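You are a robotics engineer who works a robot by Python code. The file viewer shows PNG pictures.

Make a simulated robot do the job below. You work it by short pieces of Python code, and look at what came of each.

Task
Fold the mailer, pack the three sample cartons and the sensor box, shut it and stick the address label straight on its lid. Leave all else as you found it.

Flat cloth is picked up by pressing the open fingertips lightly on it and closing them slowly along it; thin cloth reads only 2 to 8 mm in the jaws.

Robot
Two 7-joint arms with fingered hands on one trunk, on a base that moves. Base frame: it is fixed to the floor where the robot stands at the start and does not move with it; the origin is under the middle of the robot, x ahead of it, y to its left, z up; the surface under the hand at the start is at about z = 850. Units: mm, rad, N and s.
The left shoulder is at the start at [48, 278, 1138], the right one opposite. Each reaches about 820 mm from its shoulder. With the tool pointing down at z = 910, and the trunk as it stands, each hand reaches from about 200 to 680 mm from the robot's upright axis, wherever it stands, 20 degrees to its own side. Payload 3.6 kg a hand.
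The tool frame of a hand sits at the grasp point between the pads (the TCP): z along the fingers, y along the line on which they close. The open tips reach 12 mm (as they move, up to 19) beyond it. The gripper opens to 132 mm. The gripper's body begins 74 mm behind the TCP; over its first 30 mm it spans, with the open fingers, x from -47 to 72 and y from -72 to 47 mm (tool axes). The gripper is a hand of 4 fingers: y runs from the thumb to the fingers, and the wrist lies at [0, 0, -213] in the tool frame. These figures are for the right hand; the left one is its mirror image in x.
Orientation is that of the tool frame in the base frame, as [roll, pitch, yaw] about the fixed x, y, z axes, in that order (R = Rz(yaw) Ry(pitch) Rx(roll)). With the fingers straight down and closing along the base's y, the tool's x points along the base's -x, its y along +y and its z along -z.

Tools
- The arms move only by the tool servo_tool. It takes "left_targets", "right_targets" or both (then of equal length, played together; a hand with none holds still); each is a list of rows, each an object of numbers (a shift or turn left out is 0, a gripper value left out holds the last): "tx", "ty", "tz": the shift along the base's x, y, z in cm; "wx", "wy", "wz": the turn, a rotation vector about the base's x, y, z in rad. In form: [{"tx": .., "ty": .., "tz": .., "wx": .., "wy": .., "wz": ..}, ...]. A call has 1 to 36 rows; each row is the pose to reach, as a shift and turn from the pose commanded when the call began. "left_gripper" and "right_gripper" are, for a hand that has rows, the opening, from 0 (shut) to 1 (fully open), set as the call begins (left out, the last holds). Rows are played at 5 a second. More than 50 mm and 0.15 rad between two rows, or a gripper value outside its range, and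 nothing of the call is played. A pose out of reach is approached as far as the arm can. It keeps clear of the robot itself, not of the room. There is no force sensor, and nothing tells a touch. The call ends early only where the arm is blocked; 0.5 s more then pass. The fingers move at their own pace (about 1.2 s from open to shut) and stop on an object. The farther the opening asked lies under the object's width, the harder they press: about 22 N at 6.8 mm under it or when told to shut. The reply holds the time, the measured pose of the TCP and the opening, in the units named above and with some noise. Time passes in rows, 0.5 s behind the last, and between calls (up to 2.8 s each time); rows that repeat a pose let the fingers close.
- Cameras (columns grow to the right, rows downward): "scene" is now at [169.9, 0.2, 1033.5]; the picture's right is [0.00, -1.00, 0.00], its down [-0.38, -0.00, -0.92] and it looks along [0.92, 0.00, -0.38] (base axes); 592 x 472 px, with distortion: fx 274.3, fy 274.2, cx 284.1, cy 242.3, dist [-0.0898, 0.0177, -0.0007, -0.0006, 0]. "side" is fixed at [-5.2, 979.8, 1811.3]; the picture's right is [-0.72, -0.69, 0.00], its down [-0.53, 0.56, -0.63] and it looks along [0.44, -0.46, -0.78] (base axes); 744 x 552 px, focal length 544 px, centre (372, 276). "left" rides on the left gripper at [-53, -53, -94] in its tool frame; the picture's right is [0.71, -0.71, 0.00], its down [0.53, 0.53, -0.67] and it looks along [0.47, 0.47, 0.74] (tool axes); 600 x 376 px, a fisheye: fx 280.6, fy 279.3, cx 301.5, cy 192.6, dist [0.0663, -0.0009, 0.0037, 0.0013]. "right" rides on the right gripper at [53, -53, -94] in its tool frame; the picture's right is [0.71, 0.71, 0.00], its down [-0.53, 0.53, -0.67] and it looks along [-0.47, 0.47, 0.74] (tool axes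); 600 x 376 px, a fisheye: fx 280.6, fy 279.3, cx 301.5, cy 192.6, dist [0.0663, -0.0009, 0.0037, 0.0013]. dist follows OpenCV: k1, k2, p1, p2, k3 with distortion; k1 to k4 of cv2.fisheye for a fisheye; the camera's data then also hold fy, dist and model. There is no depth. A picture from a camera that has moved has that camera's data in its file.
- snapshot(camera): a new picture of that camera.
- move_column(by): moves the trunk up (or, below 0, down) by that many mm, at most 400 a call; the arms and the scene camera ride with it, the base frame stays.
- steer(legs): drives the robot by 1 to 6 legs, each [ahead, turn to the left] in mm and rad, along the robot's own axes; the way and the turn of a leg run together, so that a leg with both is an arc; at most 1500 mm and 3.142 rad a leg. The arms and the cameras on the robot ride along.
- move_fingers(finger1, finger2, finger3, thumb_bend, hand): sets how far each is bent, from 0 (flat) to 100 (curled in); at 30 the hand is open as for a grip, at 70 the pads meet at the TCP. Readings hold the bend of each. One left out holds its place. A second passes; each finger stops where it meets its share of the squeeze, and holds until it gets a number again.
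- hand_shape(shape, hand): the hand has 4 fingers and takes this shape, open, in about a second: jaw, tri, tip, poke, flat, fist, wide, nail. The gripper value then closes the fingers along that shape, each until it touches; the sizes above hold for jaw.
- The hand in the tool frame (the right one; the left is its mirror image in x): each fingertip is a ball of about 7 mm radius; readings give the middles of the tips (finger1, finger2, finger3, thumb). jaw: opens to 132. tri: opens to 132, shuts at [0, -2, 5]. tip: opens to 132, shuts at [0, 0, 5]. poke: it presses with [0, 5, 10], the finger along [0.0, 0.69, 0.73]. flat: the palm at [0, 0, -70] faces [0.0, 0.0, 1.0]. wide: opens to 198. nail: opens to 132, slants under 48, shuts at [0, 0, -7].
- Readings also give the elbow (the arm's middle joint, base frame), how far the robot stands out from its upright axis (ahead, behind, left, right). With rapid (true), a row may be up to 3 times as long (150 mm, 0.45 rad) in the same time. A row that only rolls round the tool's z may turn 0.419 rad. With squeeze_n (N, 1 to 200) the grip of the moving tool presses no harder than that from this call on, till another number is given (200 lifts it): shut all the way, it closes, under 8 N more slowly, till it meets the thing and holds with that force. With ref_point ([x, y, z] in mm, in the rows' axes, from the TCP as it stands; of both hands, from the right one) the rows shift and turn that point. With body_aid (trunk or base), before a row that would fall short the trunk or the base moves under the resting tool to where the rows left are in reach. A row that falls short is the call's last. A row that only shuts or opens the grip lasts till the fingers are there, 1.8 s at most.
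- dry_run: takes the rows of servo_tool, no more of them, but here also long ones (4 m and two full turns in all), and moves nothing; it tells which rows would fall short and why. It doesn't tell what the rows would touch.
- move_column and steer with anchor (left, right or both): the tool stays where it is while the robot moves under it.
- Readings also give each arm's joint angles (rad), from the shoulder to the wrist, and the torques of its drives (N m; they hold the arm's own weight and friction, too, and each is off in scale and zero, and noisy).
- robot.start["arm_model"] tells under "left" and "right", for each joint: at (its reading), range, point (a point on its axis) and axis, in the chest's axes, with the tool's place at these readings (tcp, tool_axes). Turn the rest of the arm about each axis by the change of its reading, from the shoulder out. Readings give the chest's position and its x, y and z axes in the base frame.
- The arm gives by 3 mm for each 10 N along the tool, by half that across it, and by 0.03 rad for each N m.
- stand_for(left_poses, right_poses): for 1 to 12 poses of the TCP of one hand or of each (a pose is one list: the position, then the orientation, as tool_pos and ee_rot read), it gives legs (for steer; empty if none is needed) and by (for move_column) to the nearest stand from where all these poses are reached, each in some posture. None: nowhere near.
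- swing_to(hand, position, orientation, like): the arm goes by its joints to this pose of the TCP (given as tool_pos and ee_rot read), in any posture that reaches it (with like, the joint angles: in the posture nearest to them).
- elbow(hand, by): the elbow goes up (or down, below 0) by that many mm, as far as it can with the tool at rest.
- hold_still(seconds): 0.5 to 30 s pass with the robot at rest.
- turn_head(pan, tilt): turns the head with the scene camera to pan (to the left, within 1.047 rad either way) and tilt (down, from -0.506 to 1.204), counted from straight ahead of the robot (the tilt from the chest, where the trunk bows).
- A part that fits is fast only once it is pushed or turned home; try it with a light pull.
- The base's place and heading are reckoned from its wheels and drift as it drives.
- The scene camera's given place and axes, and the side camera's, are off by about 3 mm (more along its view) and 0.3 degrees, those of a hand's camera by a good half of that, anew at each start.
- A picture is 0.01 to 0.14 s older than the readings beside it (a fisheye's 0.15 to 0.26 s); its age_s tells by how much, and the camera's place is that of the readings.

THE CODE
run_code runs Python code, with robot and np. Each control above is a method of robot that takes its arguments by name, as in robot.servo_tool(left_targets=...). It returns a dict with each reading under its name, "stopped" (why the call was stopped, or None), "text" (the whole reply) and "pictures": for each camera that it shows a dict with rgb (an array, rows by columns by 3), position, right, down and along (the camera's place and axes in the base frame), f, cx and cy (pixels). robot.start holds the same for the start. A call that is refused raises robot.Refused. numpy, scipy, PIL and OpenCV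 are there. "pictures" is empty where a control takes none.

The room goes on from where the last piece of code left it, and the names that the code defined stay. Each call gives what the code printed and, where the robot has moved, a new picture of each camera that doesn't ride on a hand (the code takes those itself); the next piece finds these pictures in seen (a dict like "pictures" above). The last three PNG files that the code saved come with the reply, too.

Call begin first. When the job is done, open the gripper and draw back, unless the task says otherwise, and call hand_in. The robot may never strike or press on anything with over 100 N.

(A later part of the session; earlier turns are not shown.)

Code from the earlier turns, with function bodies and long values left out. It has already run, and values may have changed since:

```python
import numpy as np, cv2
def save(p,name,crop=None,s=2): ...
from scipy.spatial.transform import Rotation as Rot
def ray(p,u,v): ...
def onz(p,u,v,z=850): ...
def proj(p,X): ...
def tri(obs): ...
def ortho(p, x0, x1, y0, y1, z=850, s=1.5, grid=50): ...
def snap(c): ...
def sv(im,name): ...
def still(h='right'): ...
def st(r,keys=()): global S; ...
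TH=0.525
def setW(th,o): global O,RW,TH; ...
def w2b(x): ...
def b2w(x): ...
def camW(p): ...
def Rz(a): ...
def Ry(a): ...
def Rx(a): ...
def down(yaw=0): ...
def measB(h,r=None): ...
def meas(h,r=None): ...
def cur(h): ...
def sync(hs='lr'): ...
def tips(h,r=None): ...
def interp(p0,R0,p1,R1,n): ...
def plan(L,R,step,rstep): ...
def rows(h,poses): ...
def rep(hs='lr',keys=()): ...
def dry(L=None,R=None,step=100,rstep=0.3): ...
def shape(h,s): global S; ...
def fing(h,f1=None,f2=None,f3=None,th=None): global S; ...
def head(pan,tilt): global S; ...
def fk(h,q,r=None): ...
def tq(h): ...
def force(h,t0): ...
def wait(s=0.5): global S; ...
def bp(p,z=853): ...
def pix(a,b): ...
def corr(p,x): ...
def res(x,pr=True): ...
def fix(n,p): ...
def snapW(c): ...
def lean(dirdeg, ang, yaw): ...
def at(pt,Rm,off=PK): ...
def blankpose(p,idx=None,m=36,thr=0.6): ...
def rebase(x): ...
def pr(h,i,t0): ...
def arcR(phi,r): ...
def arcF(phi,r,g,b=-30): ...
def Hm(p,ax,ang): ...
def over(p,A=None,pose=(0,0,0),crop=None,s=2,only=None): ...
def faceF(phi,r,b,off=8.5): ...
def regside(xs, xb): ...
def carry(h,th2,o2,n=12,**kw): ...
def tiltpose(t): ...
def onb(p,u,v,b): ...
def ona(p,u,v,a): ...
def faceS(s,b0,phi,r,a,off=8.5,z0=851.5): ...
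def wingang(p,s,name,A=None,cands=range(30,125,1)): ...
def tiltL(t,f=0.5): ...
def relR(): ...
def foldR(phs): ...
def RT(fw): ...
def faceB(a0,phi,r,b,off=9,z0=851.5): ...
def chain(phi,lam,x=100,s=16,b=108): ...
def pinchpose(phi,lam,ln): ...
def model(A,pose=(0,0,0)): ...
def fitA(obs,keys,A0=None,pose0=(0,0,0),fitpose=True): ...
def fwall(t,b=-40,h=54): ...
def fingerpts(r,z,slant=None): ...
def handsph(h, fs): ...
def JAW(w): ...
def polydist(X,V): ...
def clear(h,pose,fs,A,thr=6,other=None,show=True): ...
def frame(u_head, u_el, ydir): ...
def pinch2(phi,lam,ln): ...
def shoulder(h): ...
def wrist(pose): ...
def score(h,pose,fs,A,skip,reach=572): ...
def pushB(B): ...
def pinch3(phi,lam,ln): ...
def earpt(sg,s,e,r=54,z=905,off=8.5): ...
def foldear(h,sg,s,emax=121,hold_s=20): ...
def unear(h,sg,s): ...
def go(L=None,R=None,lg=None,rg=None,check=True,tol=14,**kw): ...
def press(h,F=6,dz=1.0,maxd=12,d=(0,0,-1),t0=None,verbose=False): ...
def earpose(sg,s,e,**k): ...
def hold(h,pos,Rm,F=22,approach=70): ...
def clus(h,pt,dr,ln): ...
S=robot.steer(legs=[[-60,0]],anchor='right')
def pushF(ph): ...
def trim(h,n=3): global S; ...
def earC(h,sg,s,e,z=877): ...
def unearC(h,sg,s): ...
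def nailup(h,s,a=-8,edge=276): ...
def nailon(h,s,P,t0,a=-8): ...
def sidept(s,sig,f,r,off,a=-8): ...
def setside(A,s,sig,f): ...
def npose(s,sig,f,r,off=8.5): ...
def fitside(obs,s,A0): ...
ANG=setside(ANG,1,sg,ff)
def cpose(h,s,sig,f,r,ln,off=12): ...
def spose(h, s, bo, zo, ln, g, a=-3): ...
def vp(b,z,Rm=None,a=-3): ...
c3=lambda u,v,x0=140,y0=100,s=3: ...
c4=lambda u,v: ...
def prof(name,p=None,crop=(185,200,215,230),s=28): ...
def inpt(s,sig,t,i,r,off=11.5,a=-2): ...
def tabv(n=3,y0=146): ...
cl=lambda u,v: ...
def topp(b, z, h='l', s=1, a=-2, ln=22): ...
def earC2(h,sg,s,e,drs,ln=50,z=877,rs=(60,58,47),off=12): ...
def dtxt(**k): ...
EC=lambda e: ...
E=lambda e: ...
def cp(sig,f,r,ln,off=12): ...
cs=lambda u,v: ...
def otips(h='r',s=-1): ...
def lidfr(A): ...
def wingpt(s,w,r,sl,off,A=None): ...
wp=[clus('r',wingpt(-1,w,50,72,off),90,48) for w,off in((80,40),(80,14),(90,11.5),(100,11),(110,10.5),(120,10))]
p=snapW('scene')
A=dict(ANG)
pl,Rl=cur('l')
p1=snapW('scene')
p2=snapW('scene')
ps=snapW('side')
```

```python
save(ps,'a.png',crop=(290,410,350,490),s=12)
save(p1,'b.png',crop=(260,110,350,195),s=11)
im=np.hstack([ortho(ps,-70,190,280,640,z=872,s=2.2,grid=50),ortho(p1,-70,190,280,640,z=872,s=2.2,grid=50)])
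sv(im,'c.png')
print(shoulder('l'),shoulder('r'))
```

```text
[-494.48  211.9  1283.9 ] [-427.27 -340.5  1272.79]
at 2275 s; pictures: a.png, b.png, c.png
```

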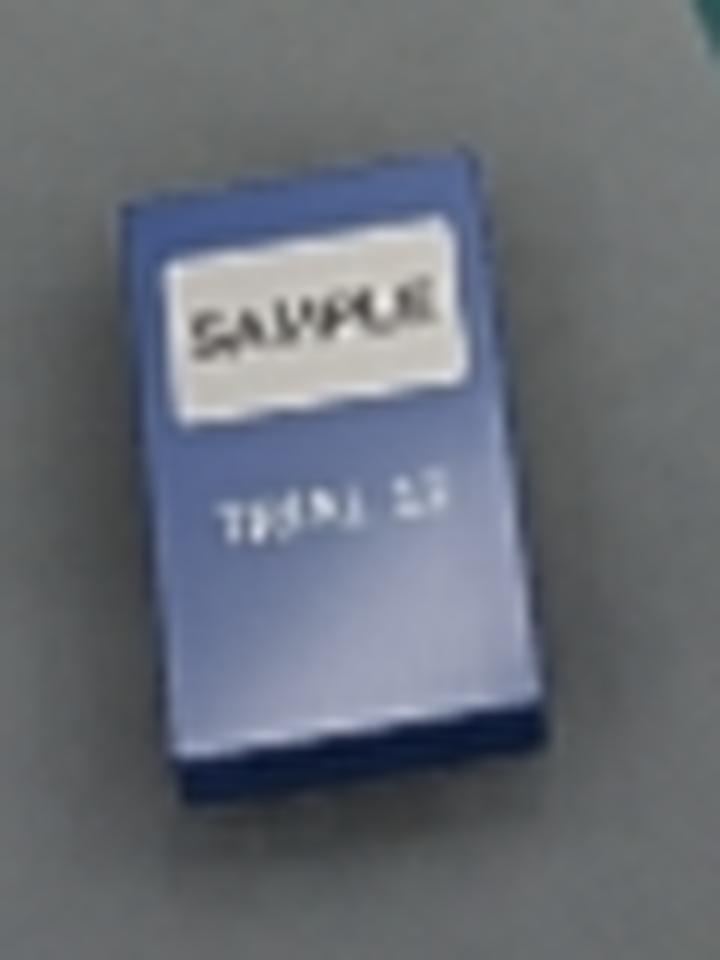

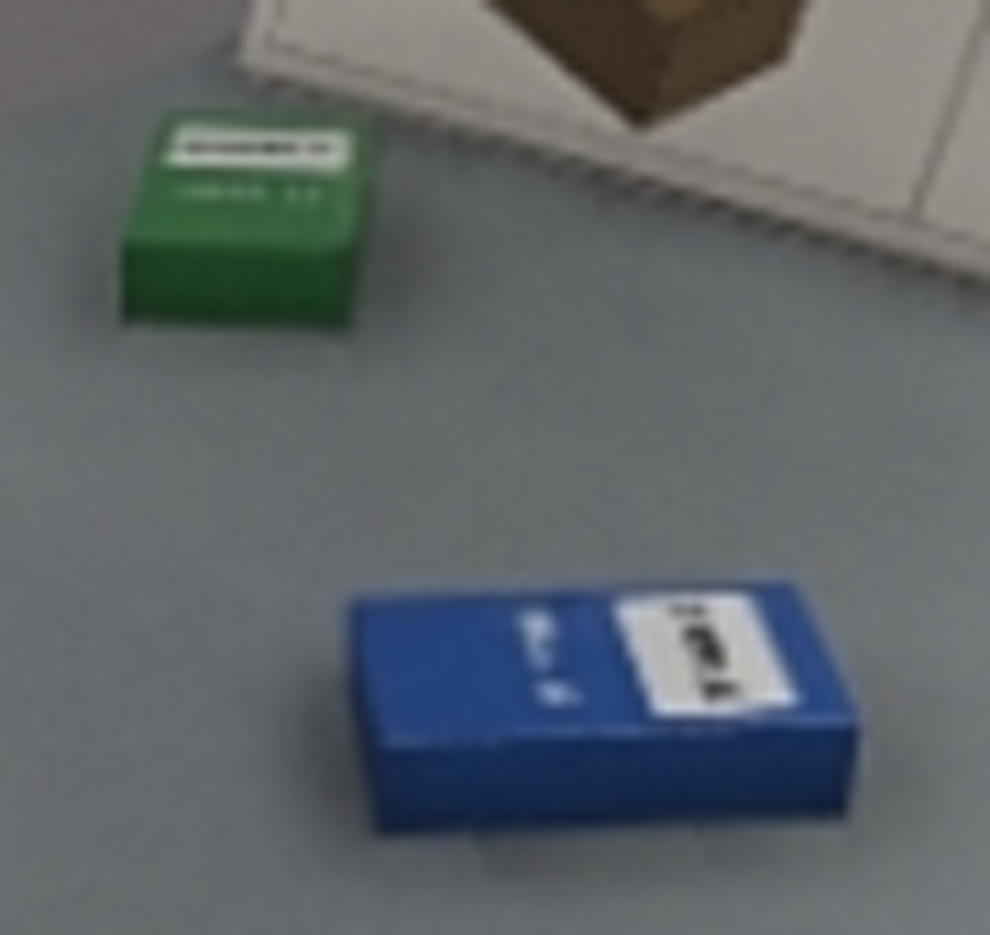

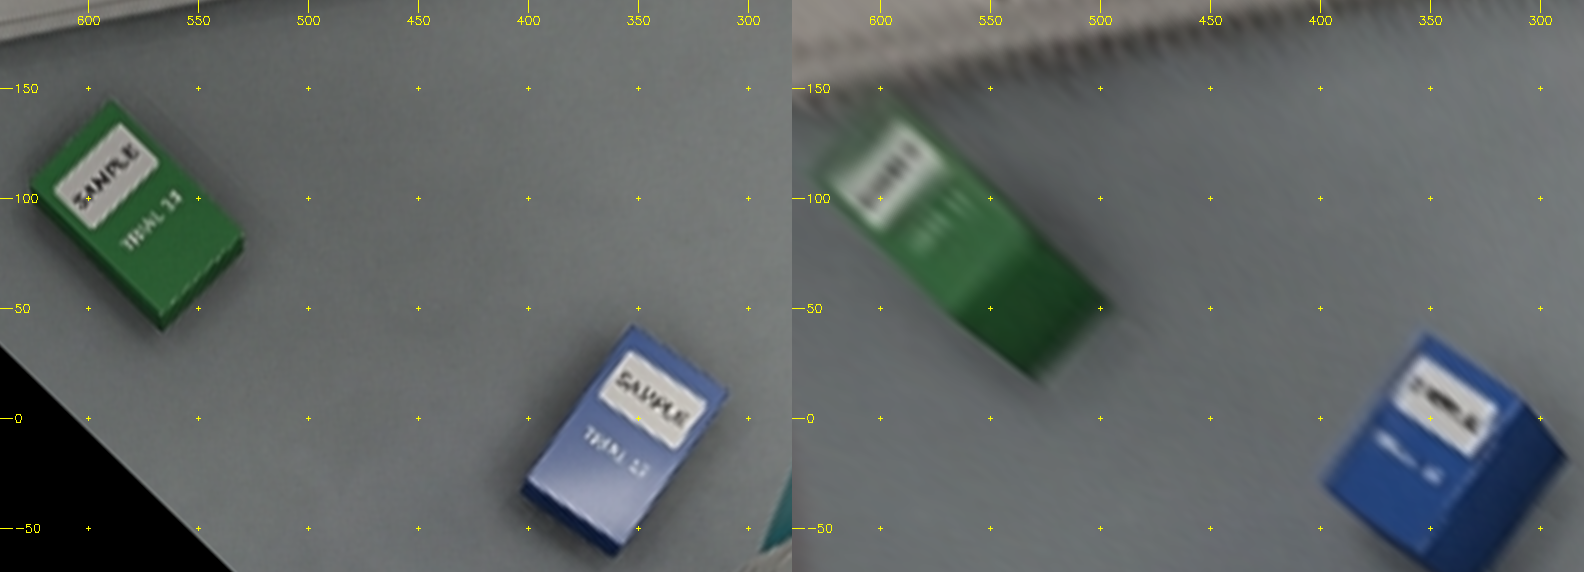

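```python
go(L=([-8,355,935],down(9.7)),lg=0.78,step=25,hold=3)
trim('l')
go(L=([-8,355,925],down(9.7)),hold=2)
pl=snapW('left');save(pl,'a.png')
sv(ortho(pl,-90,70,270,440,z=872,s=5,grid=25),'b.png')
print(tips('l'))
```

```text
l [ -7.  356.8 935.5] err [1.  1.8 0.5] rerr [0.2 0.1 0.3] w 103.3 q [ 1.32  0.96 -1.61  1.22 -1.43  1.16 -1.02]
trim l [0.95 1.64 0.7 ]
  l [ -7.6 354.1 925.5] err [ 0.4 -0.9  0.5] rerr [-0.3 -0.  -0.2] w 103.3 q [ 1.3   0.94 -1.61  1.21 -1.44  1.14 -1.04]
[[ 49.32 363.33 920.5 ]
 [-16.65 412.34 919.83]
 [-64.67 344.1  920.6 ]
 [  2.11 295.74 920.57]]
at 2279 s; pictures: scene, side, a.png, b.png
```

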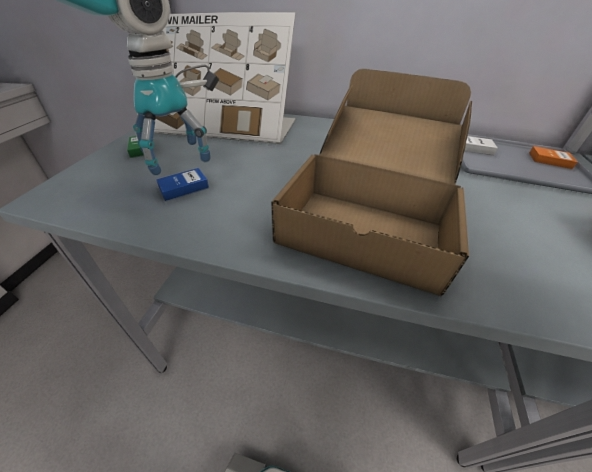

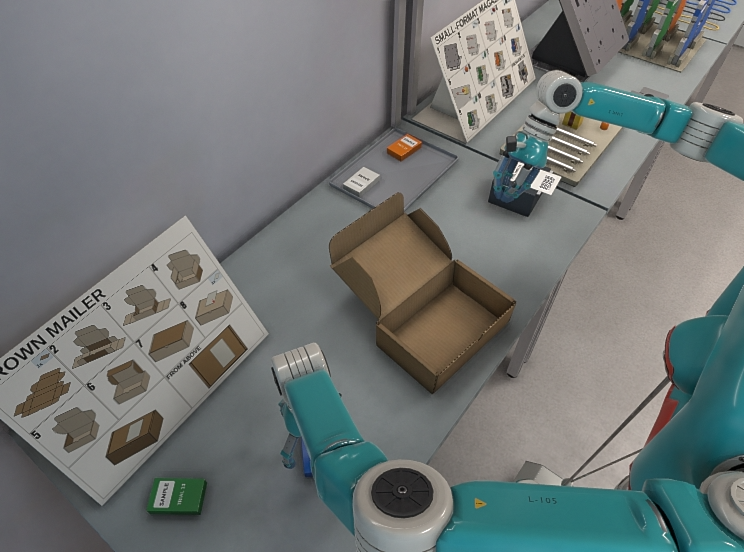

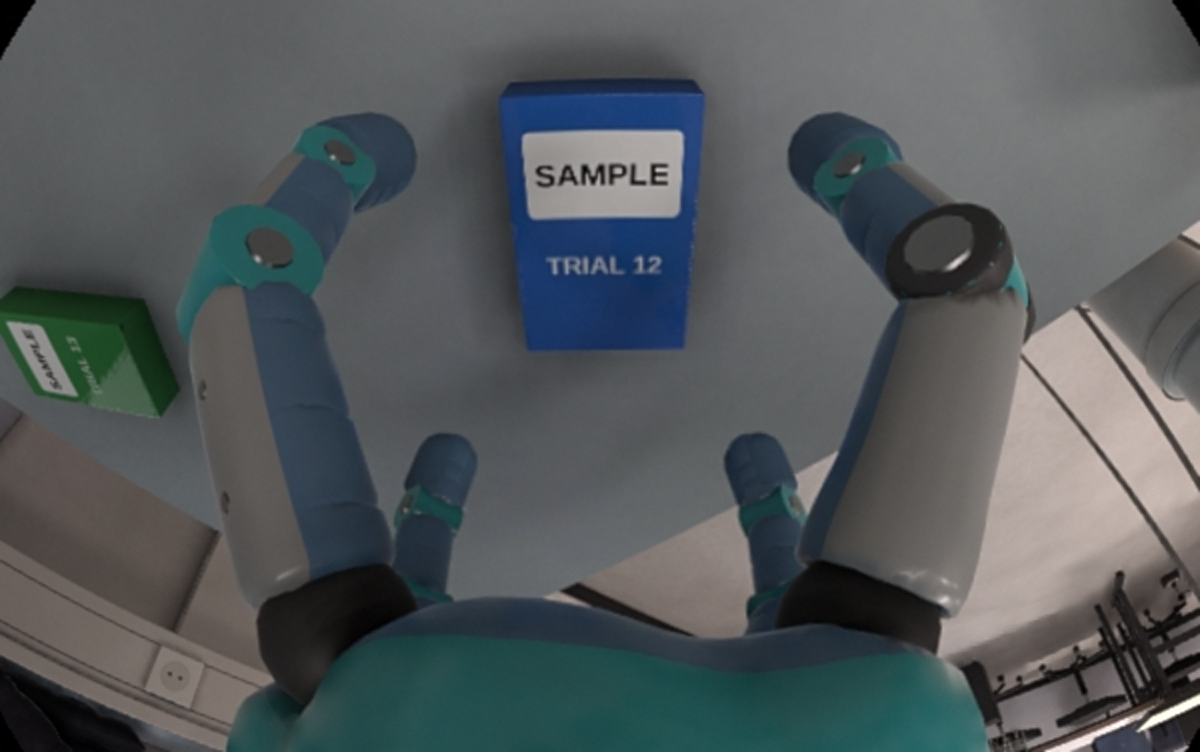

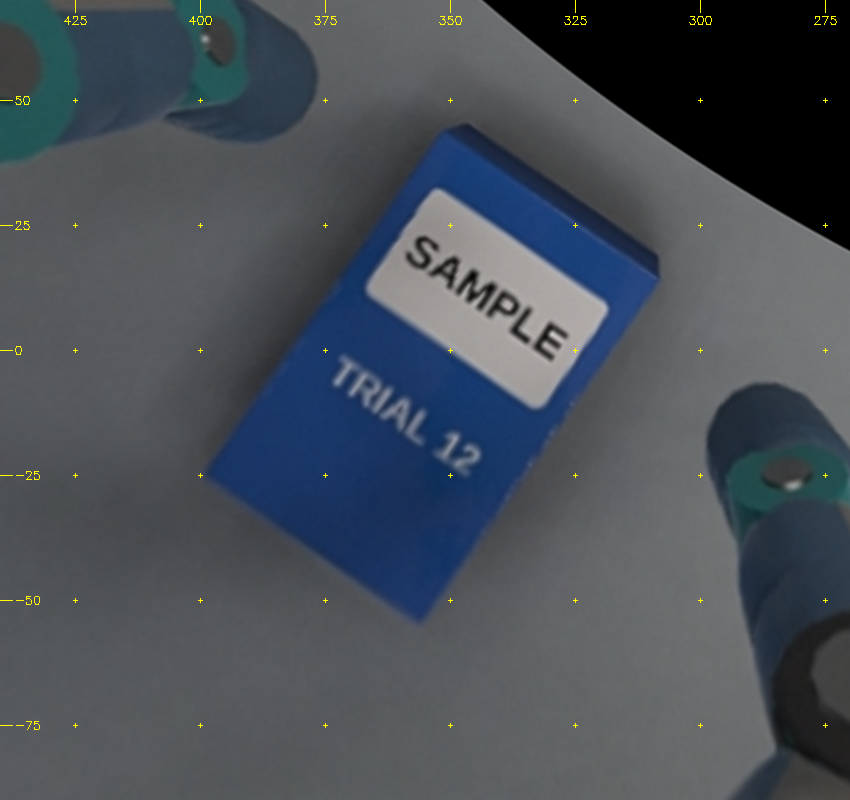

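```python
go(L=([-5.5,353.6,890],down(10.3)),step=15,quiet=True)
go(L=([-5.5,353.6,866],down(10.3)),step=8,hold=2)
go(L=(None,None),lg=0,squeeze_n=10,hold=10)
print(tips('l'))
go(L=([-5.5,353.6,890],down(10.3)),step=6,hold=1,quiet=True)
go(L=([-5.5,340,985],down(10.3)),step=20,hold=1)
save(snapW('left'),'a.png')
save(snapW('scene'),'b.png',crop=(80,40,260,220),s=5)
```

```text
l [ -4.1 353.6 865.8] err [ 1.4 -0.  -0.2] rerr [-0.4  0.  -0.3] w 103.3 q [ 1.2   0.83 -1.61  1.05 -1.45  1.06 -1.09]
  l [ -4.1 353.6 865.7] err [ 1.4 -0.  -0.3] rerr [-0.4  0.  -0.3] w 74.9 q [ 1.2   0.83 -1.61  1.05 -1.45  1.06 -1.09]
[[ 37.73 360.41 860.72]
 [-11.59 395.99 861.22]
 [-47.7  346.17 860.79]
 [  3.45 308.88 860.7 ]]
  l [ -5.3 340.1 984.2] err [ 0.2  0.1 -0.8] rerr [-0.4  0.  -0.3] w 74.9 q [ 1.42  1.   -1.63  1.31 -1.38  1.22 -0.97]
at 2287 s; pictures: scene, side, a.png, b.png
```

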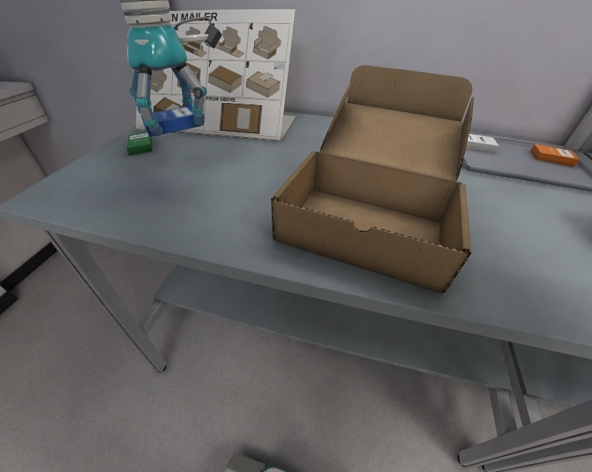

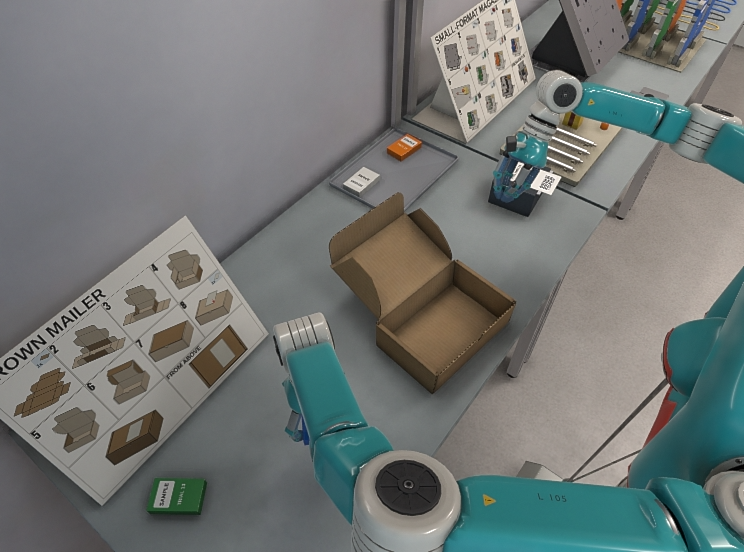

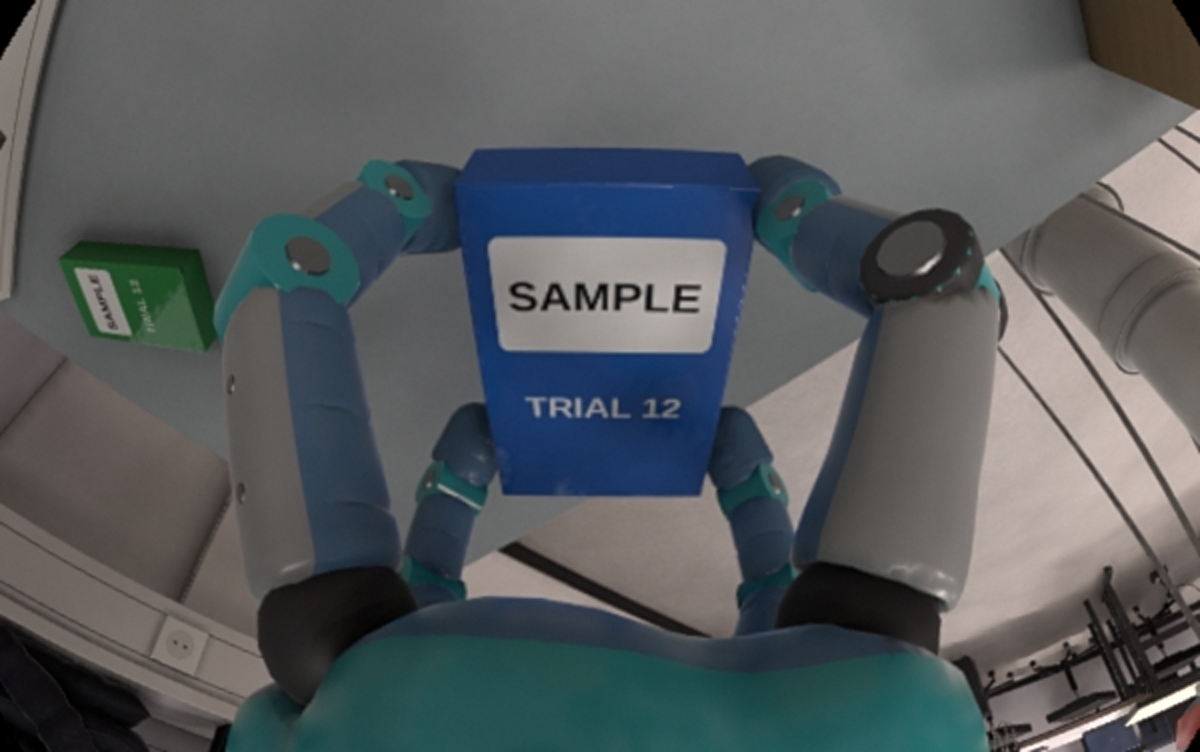

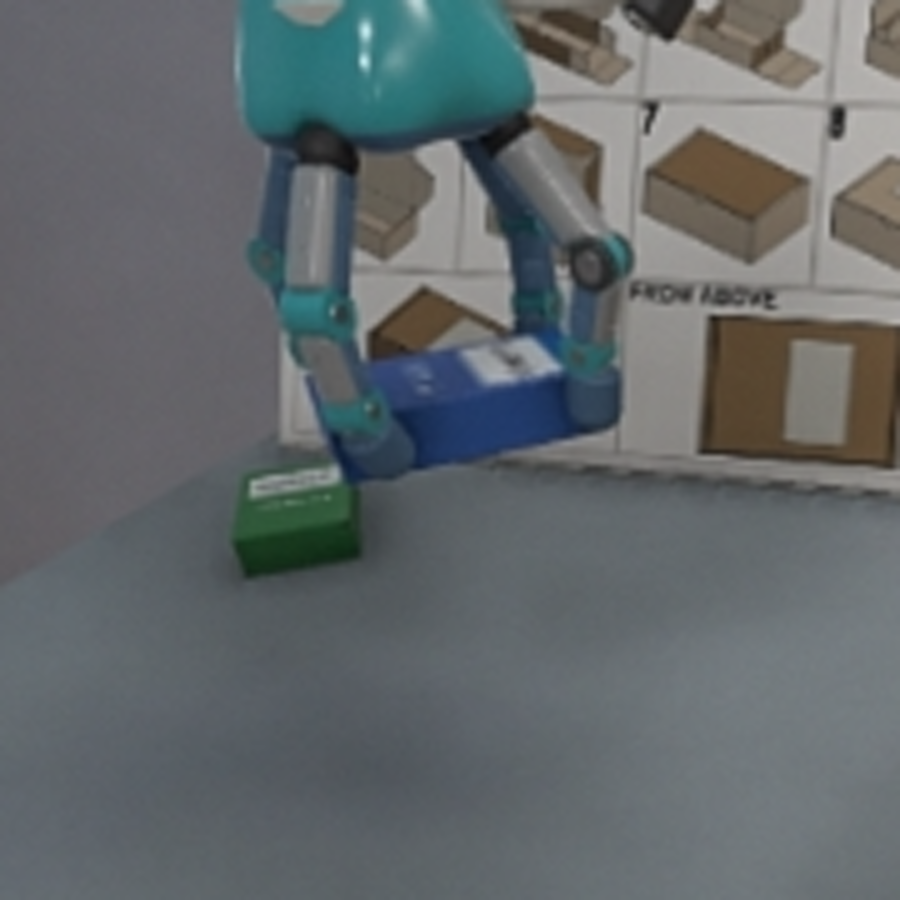

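```python
tg=[([0,44,985],down(45)),([6,44,930],down(45)),([6,44,870],down(45))]
for q in tg: clear('l',(np.array(q[0],float),q[1]),JAW(0.72),ANG,10)
go(L=tg[0],step=25,hold=1)
go(L=tg[1],step=15,hold=2)
pl=snapW('left');sv(over(pl,ANG,only=['base','F','sL','iL','iR']),'a.png')
go(L=([6,44,880],down(45)),step=12,hold=1)
go(L=([6,44,869],down(45)),step=3,hold=2)
go(L=(None,None),lg=0.72,hold=6)
save(snapW('left'),'b.png')
go(L=([3,44,1000],down(45)),step=15,hold=1)
save(snapW('left'),'c.png')
```

```text
{}
    {}
    {'thtip/base': 5.0, 'f2tip/base': 5.0, 'f3tip/base': 5.0, 'f1tip/base': 5.0, 'thtip/table': 8.0, 'f2tip/table': 8.0, 'f3tip/table': 8.0, 'f1tip/table': 8.0}
  l [ -1.6  41.4 984.2] err [-1.6 -2.6 -0.8] rerr [-0.1 -0.3 -0.2] w 74.6 q [ 1.58  0.4  -1.61  1.21 -1.42  1.26  0.18]
  l [  7.3  43.7 928.7] err [ 1.3 -0.3 -1.3] rerr [-0.1 -0.3 -0.2] w 74.6 q [ 1.49  0.32 -1.64  1.08 -1.46  1.2   0.12]
  l [  8.   43.8 879. ] err [ 2.  -0.2 -1. ] rerr [-0.1 -0.3 -0.2] w 74.6 q [ 1.41  0.24 -1.67  0.96 -1.49  1.14  0.07]
  l [  7.4  44.  868.3] err [ 1.4 -0.  -0.7] rerr [-0.1 -0.2 -0.2] w 74.2 q [ 1.39  0.22 -1.68  0.92 -1.5   1.13  0.05]
  l [  7.4  43.9 868.2] err [ 1.4 -0.1 -0.8] rerr [-0.1 -0.3 -0.2] w 95.4 q [ 1.39  0.22 -1.68  0.92 -1.5   1.13  0.05]
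  l [  4.4  42.6 998.4] err [ 1.4 -1.4 -1.6] rerr [-0.1 -0.1 -0.4] w 95.4 q [ 1.6   0.4  -1.61  1.19 -1.4   1.28  0.15]
at 2300 s; pictures: scene, side, a.png, b.png, c.png
```

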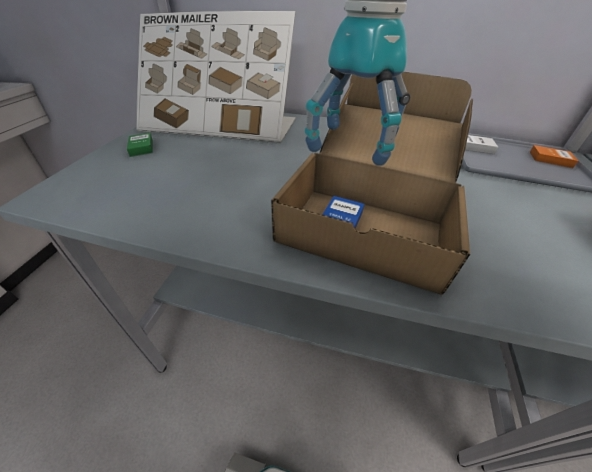

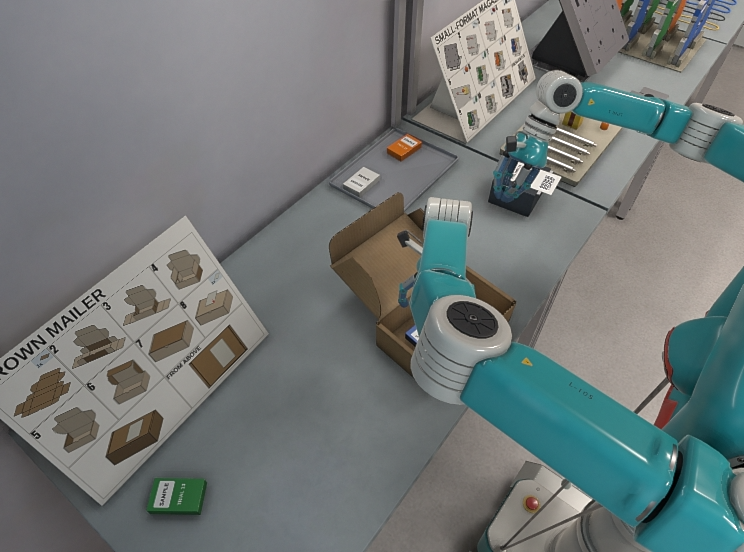

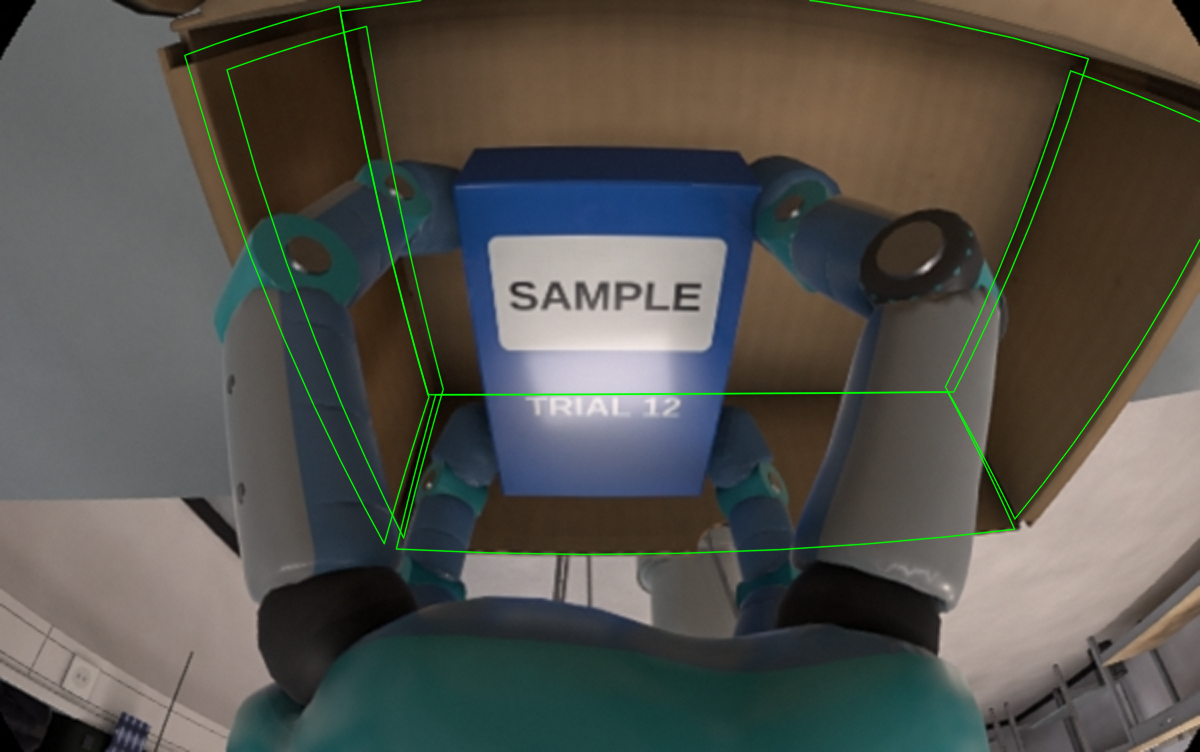

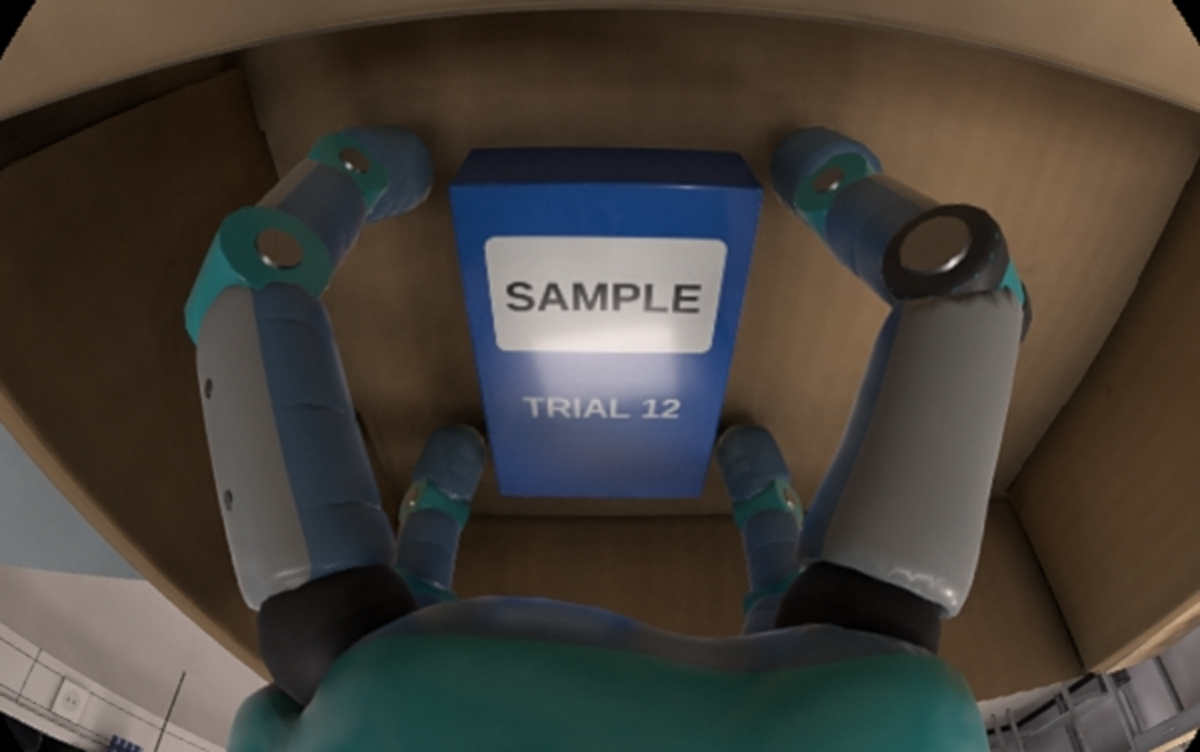

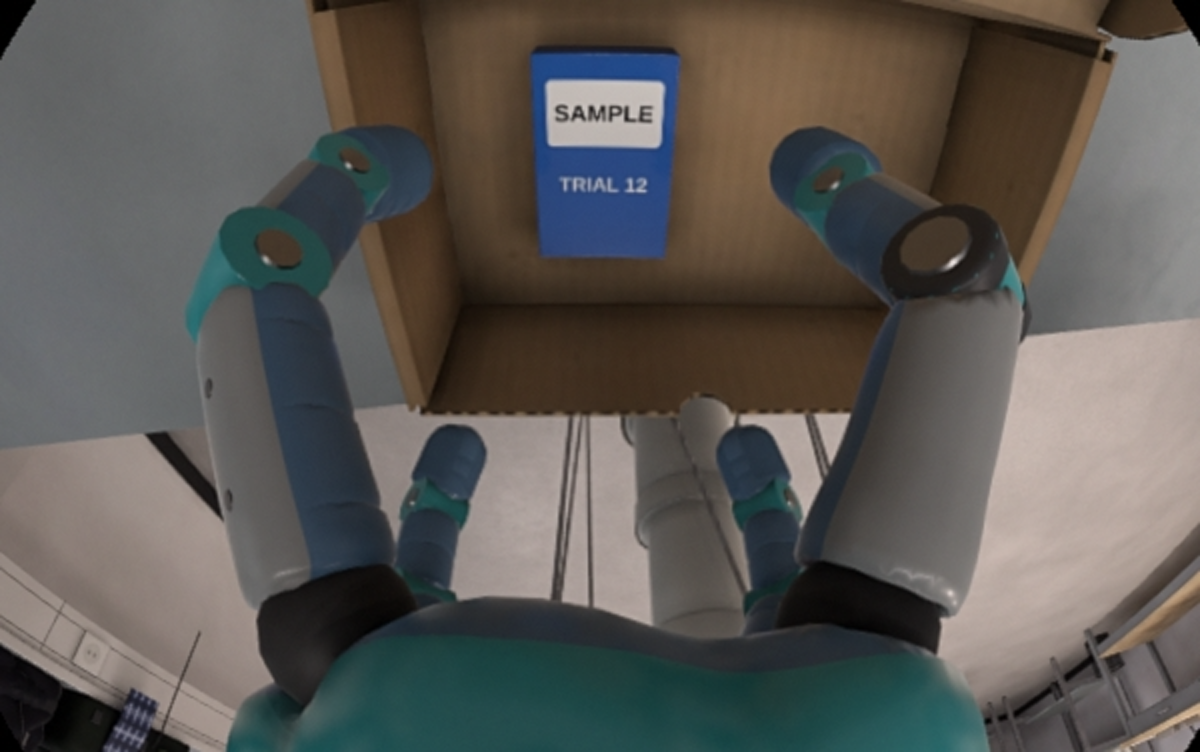

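```python
def pb(p,Rm): return list(map(float,w2b(p)))+list(map(float,Rot.from_matrix(RW@Rm).as_euler('xyz')))
for yaw in (-0.6,89.4):
    r=robot.stand_for(left_poses=[pb([95,578,866],down(yaw)),pb([95,578,960],down(yaw)),pb([6,44,890],down(45)),pb([6,44,1000],down(45))]);print(r['text'] if r else r)
sv(ortho(ps,280,600,-500,-120,z=875,s=3,grid=50),'a.png')
for yaw in (135,45):
    r=robot.stand_for(right_poses=[pb([490,-397,870],down(yaw)),pb([490,-397,950],down(yaw)),pb([480,-217,870],down(yaw)),pb([480,-217,950],down(yaw))]);print(r['text'] if r else r)
print(S['stands out'],S['robot x, y, heading'],b2w([*S['robot x, y, heading'][:2],0]),np.degrees(S['robot x, y, heading'][2]-TH))
```

```text
legs: [[0.0, 0.321], [237.2, 0.0], [0.0, -0.321]]
by: -100.0
legs: [[0.0, 0.321], [237.2, 0.0], [0.0, -0.321]]
by: -100.0
legs: [[0.0, -0.464], [335.4, 0.0], [0.0, 0.988]]
by: -100.0
legs: [[0.0, -0.464], [335.4, 0.0], [0.0, 0.988]]
by: -100.0
[621.0, 250.0, 354.0, 546.0] [-194.2, 371.3, 0.097] [-501.5   -66.11    0.  ] 7.6102315184262554
at 2300 s; pictures: scene, side, a.png
```

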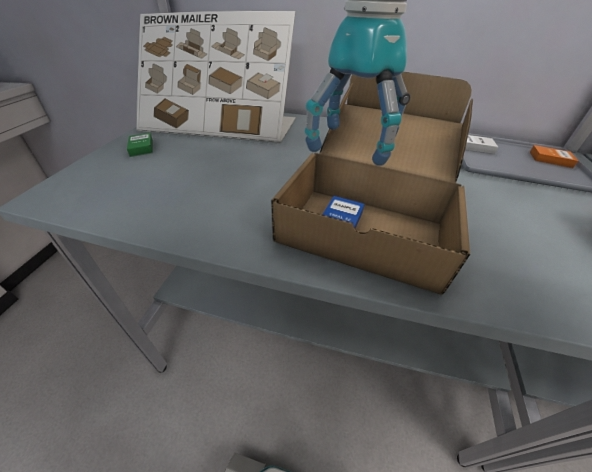

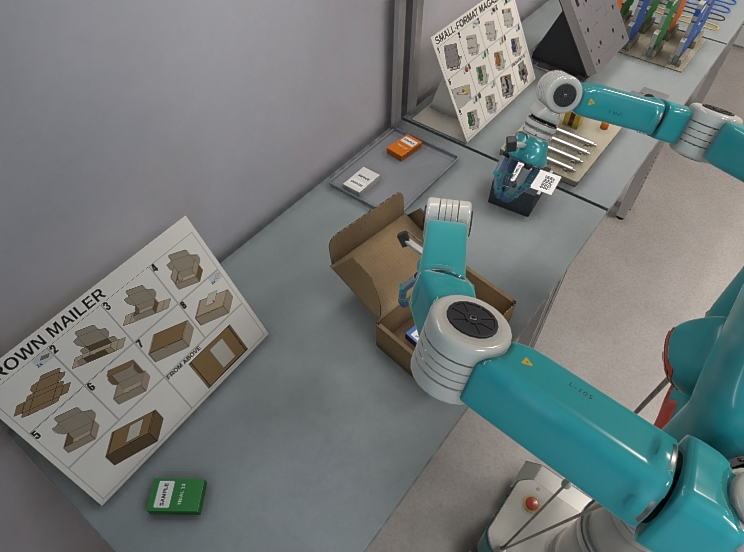

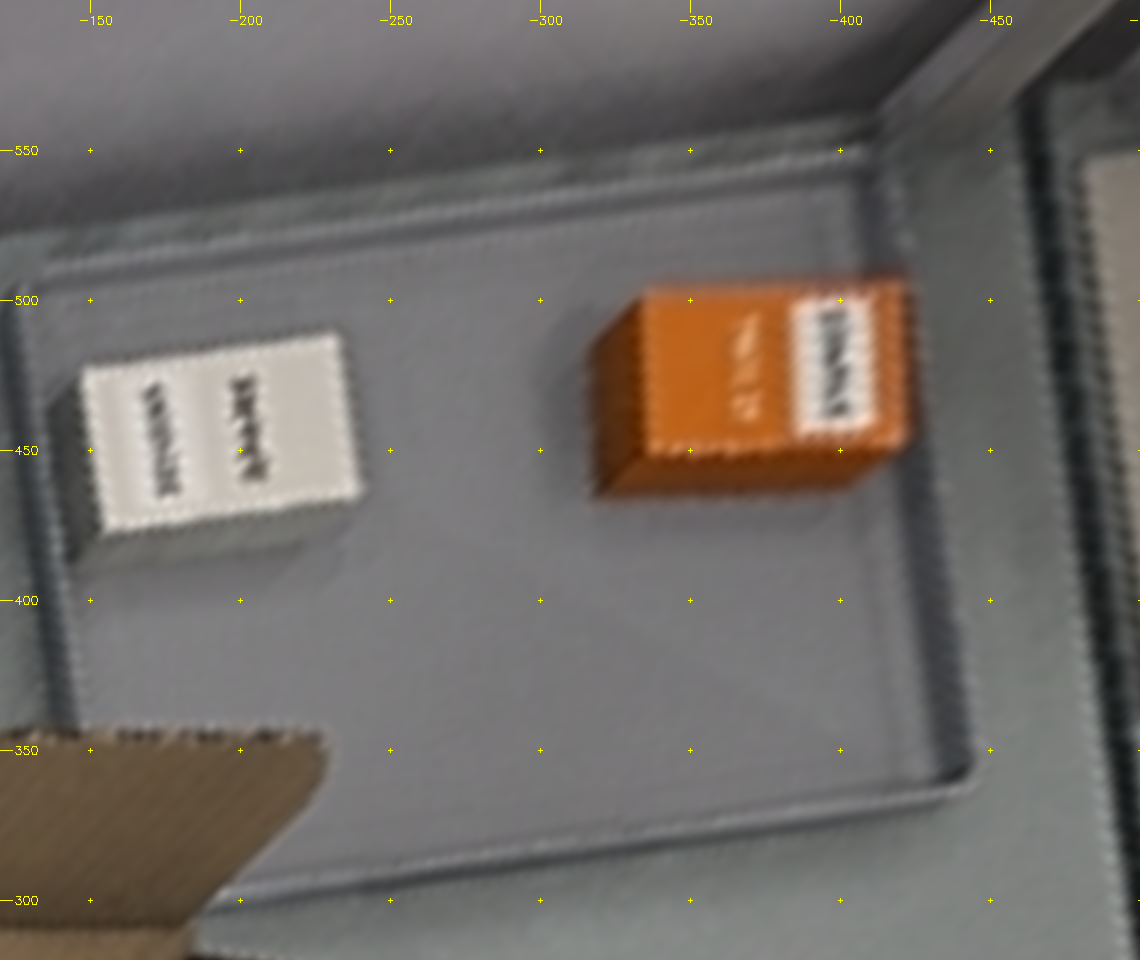

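```python
foot=onz(p1,466/2,668/2,0);print('left foot',foot)
print('shelf corner',onb(p1,497/2,545/2,foot[1]-10))
print('table corner',onz(p1,322/2,322/2,850), onz(p2,842/2,457/2,850))
print('right foot',onz(p2,678/2,812/2,0))
go(L=([-140,190,1130],down(45)),R=([-110,-290,1130],down(135)),lg=0.78,rg=0.78,step=30,hold=1)
ps=snapW('side');save(ps,'a.png',crop=(450,230,744,552),s=3)
head(0,1.2);save(snapW('scene'),'b.png');head(0,0.75)
print(S['stands out'])
```

```text
left foot [-158.61  628.5     0.  ]
shelf corner [-42.05 618.5  347.25]
table corner [-219.47  641.    850.  ] [ -40.2  -578.98  850.  ]
right foot [   7.94 -526.41    0.  ]
  l [-138.3  189.6 1128.9] err [ 1.7 -0.4 -1.1] rerr [-0.  -0.3 -0.3] w 100.3 q [ 1.76  1.14 -1.54  2.06 -1.29  1.37  0.31]
  r [-111.9 -291.2 1129.4] err [-1.9 -1.2 -0.6] rerr [-0.   0.   0.3] w 101.4 q [ 1.16  1.24 -0.82  2.2  -1.42  1.76  0.56]
[498.0, 250.0, 537.0, 593.0]
at 2307 s; pictures: scene, side, a.png, b.png
```

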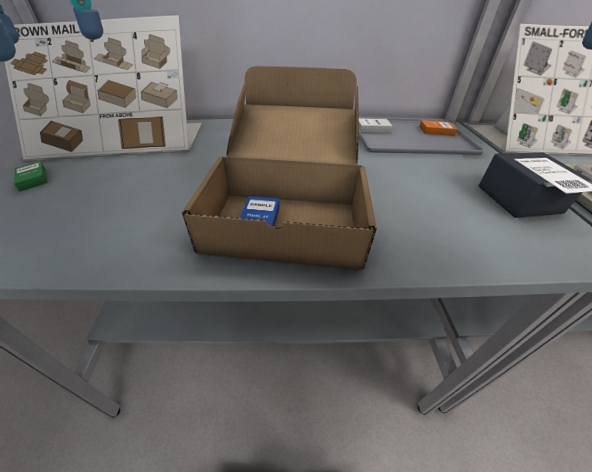

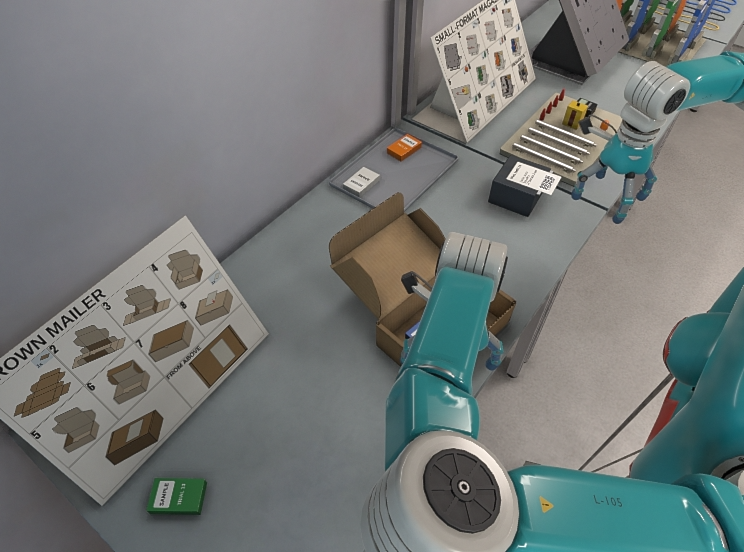

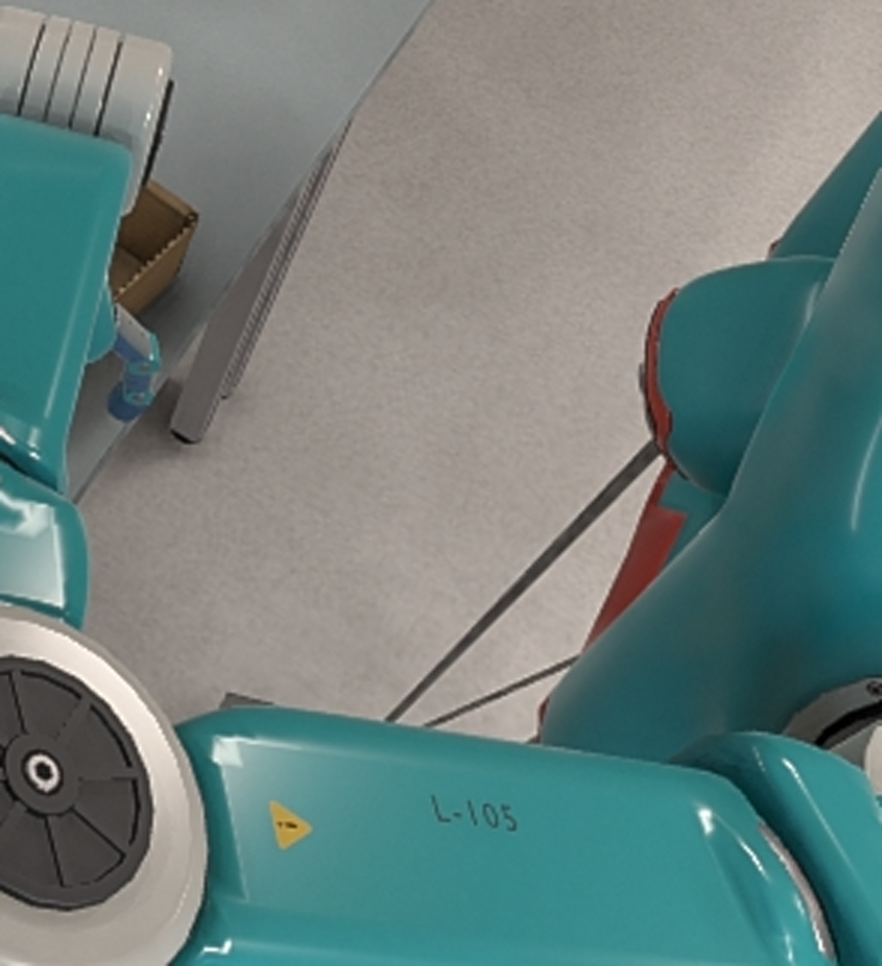

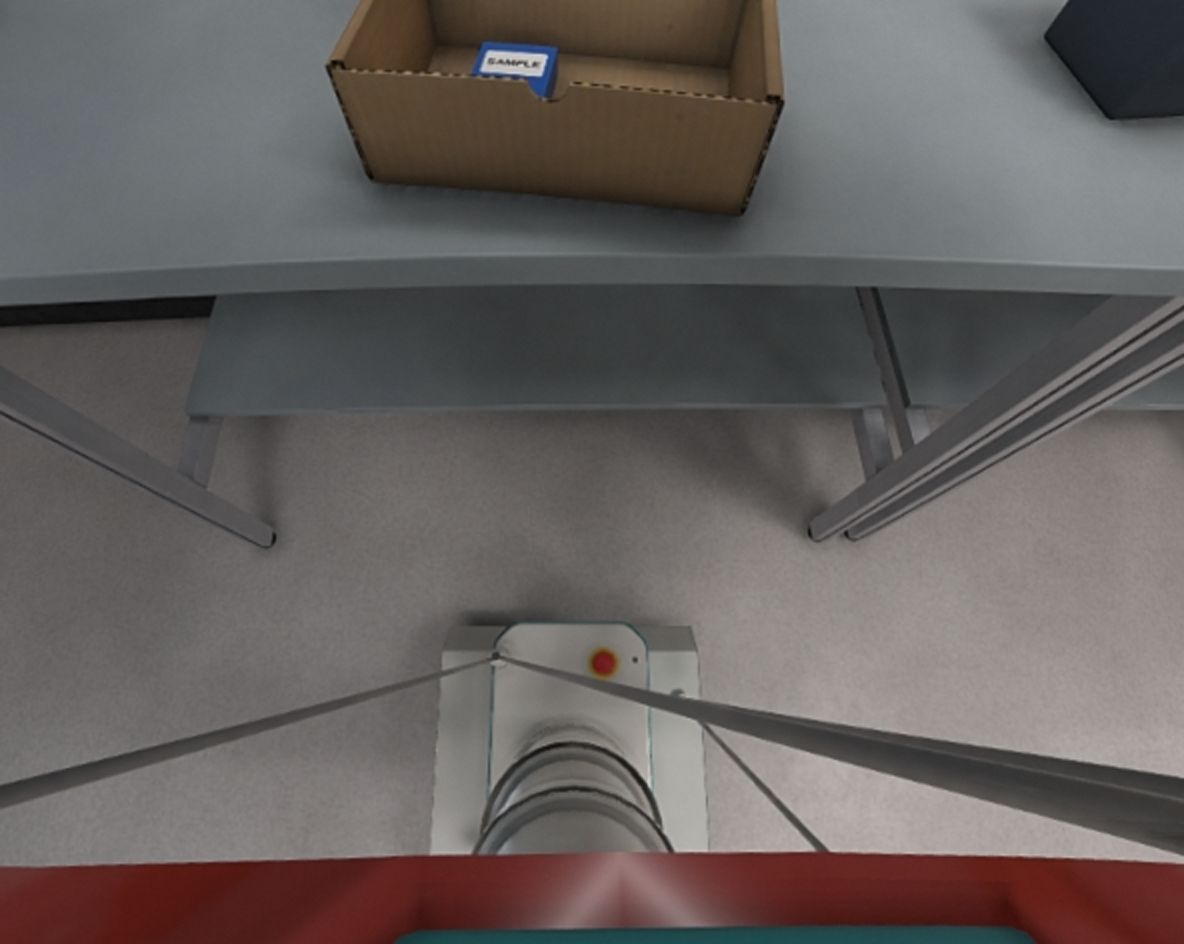

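```python
S=robot.steer(legs=[[0,0.833],[185,0],[0,-0.833]]);print(S['stopped'],S['robot x, y, heading']);sync()
def basew(): return b2w([*S['robot x, y, heading'][:2],0])[:2],np.degrees(S['robot x, y, heading'][2]-TH)
print(basew(),shoulder('l'))
head(-0.15,0.85);p=snapW('scene')
sv(over(p,ANG,only=['F','B','lid','tuck','wL','wR','sR','sL']),'a.png')
ps=snapW('side');save(ps,'b.png')
```

```text
None [-87.2, 527.5, 0.119]
(array([-400.16,   93.83]), np.float64(8.870738667714066)) [-403.08  373.19 1286.76]
at 2314 s; pictures: scene, side, a.png, b.png
```

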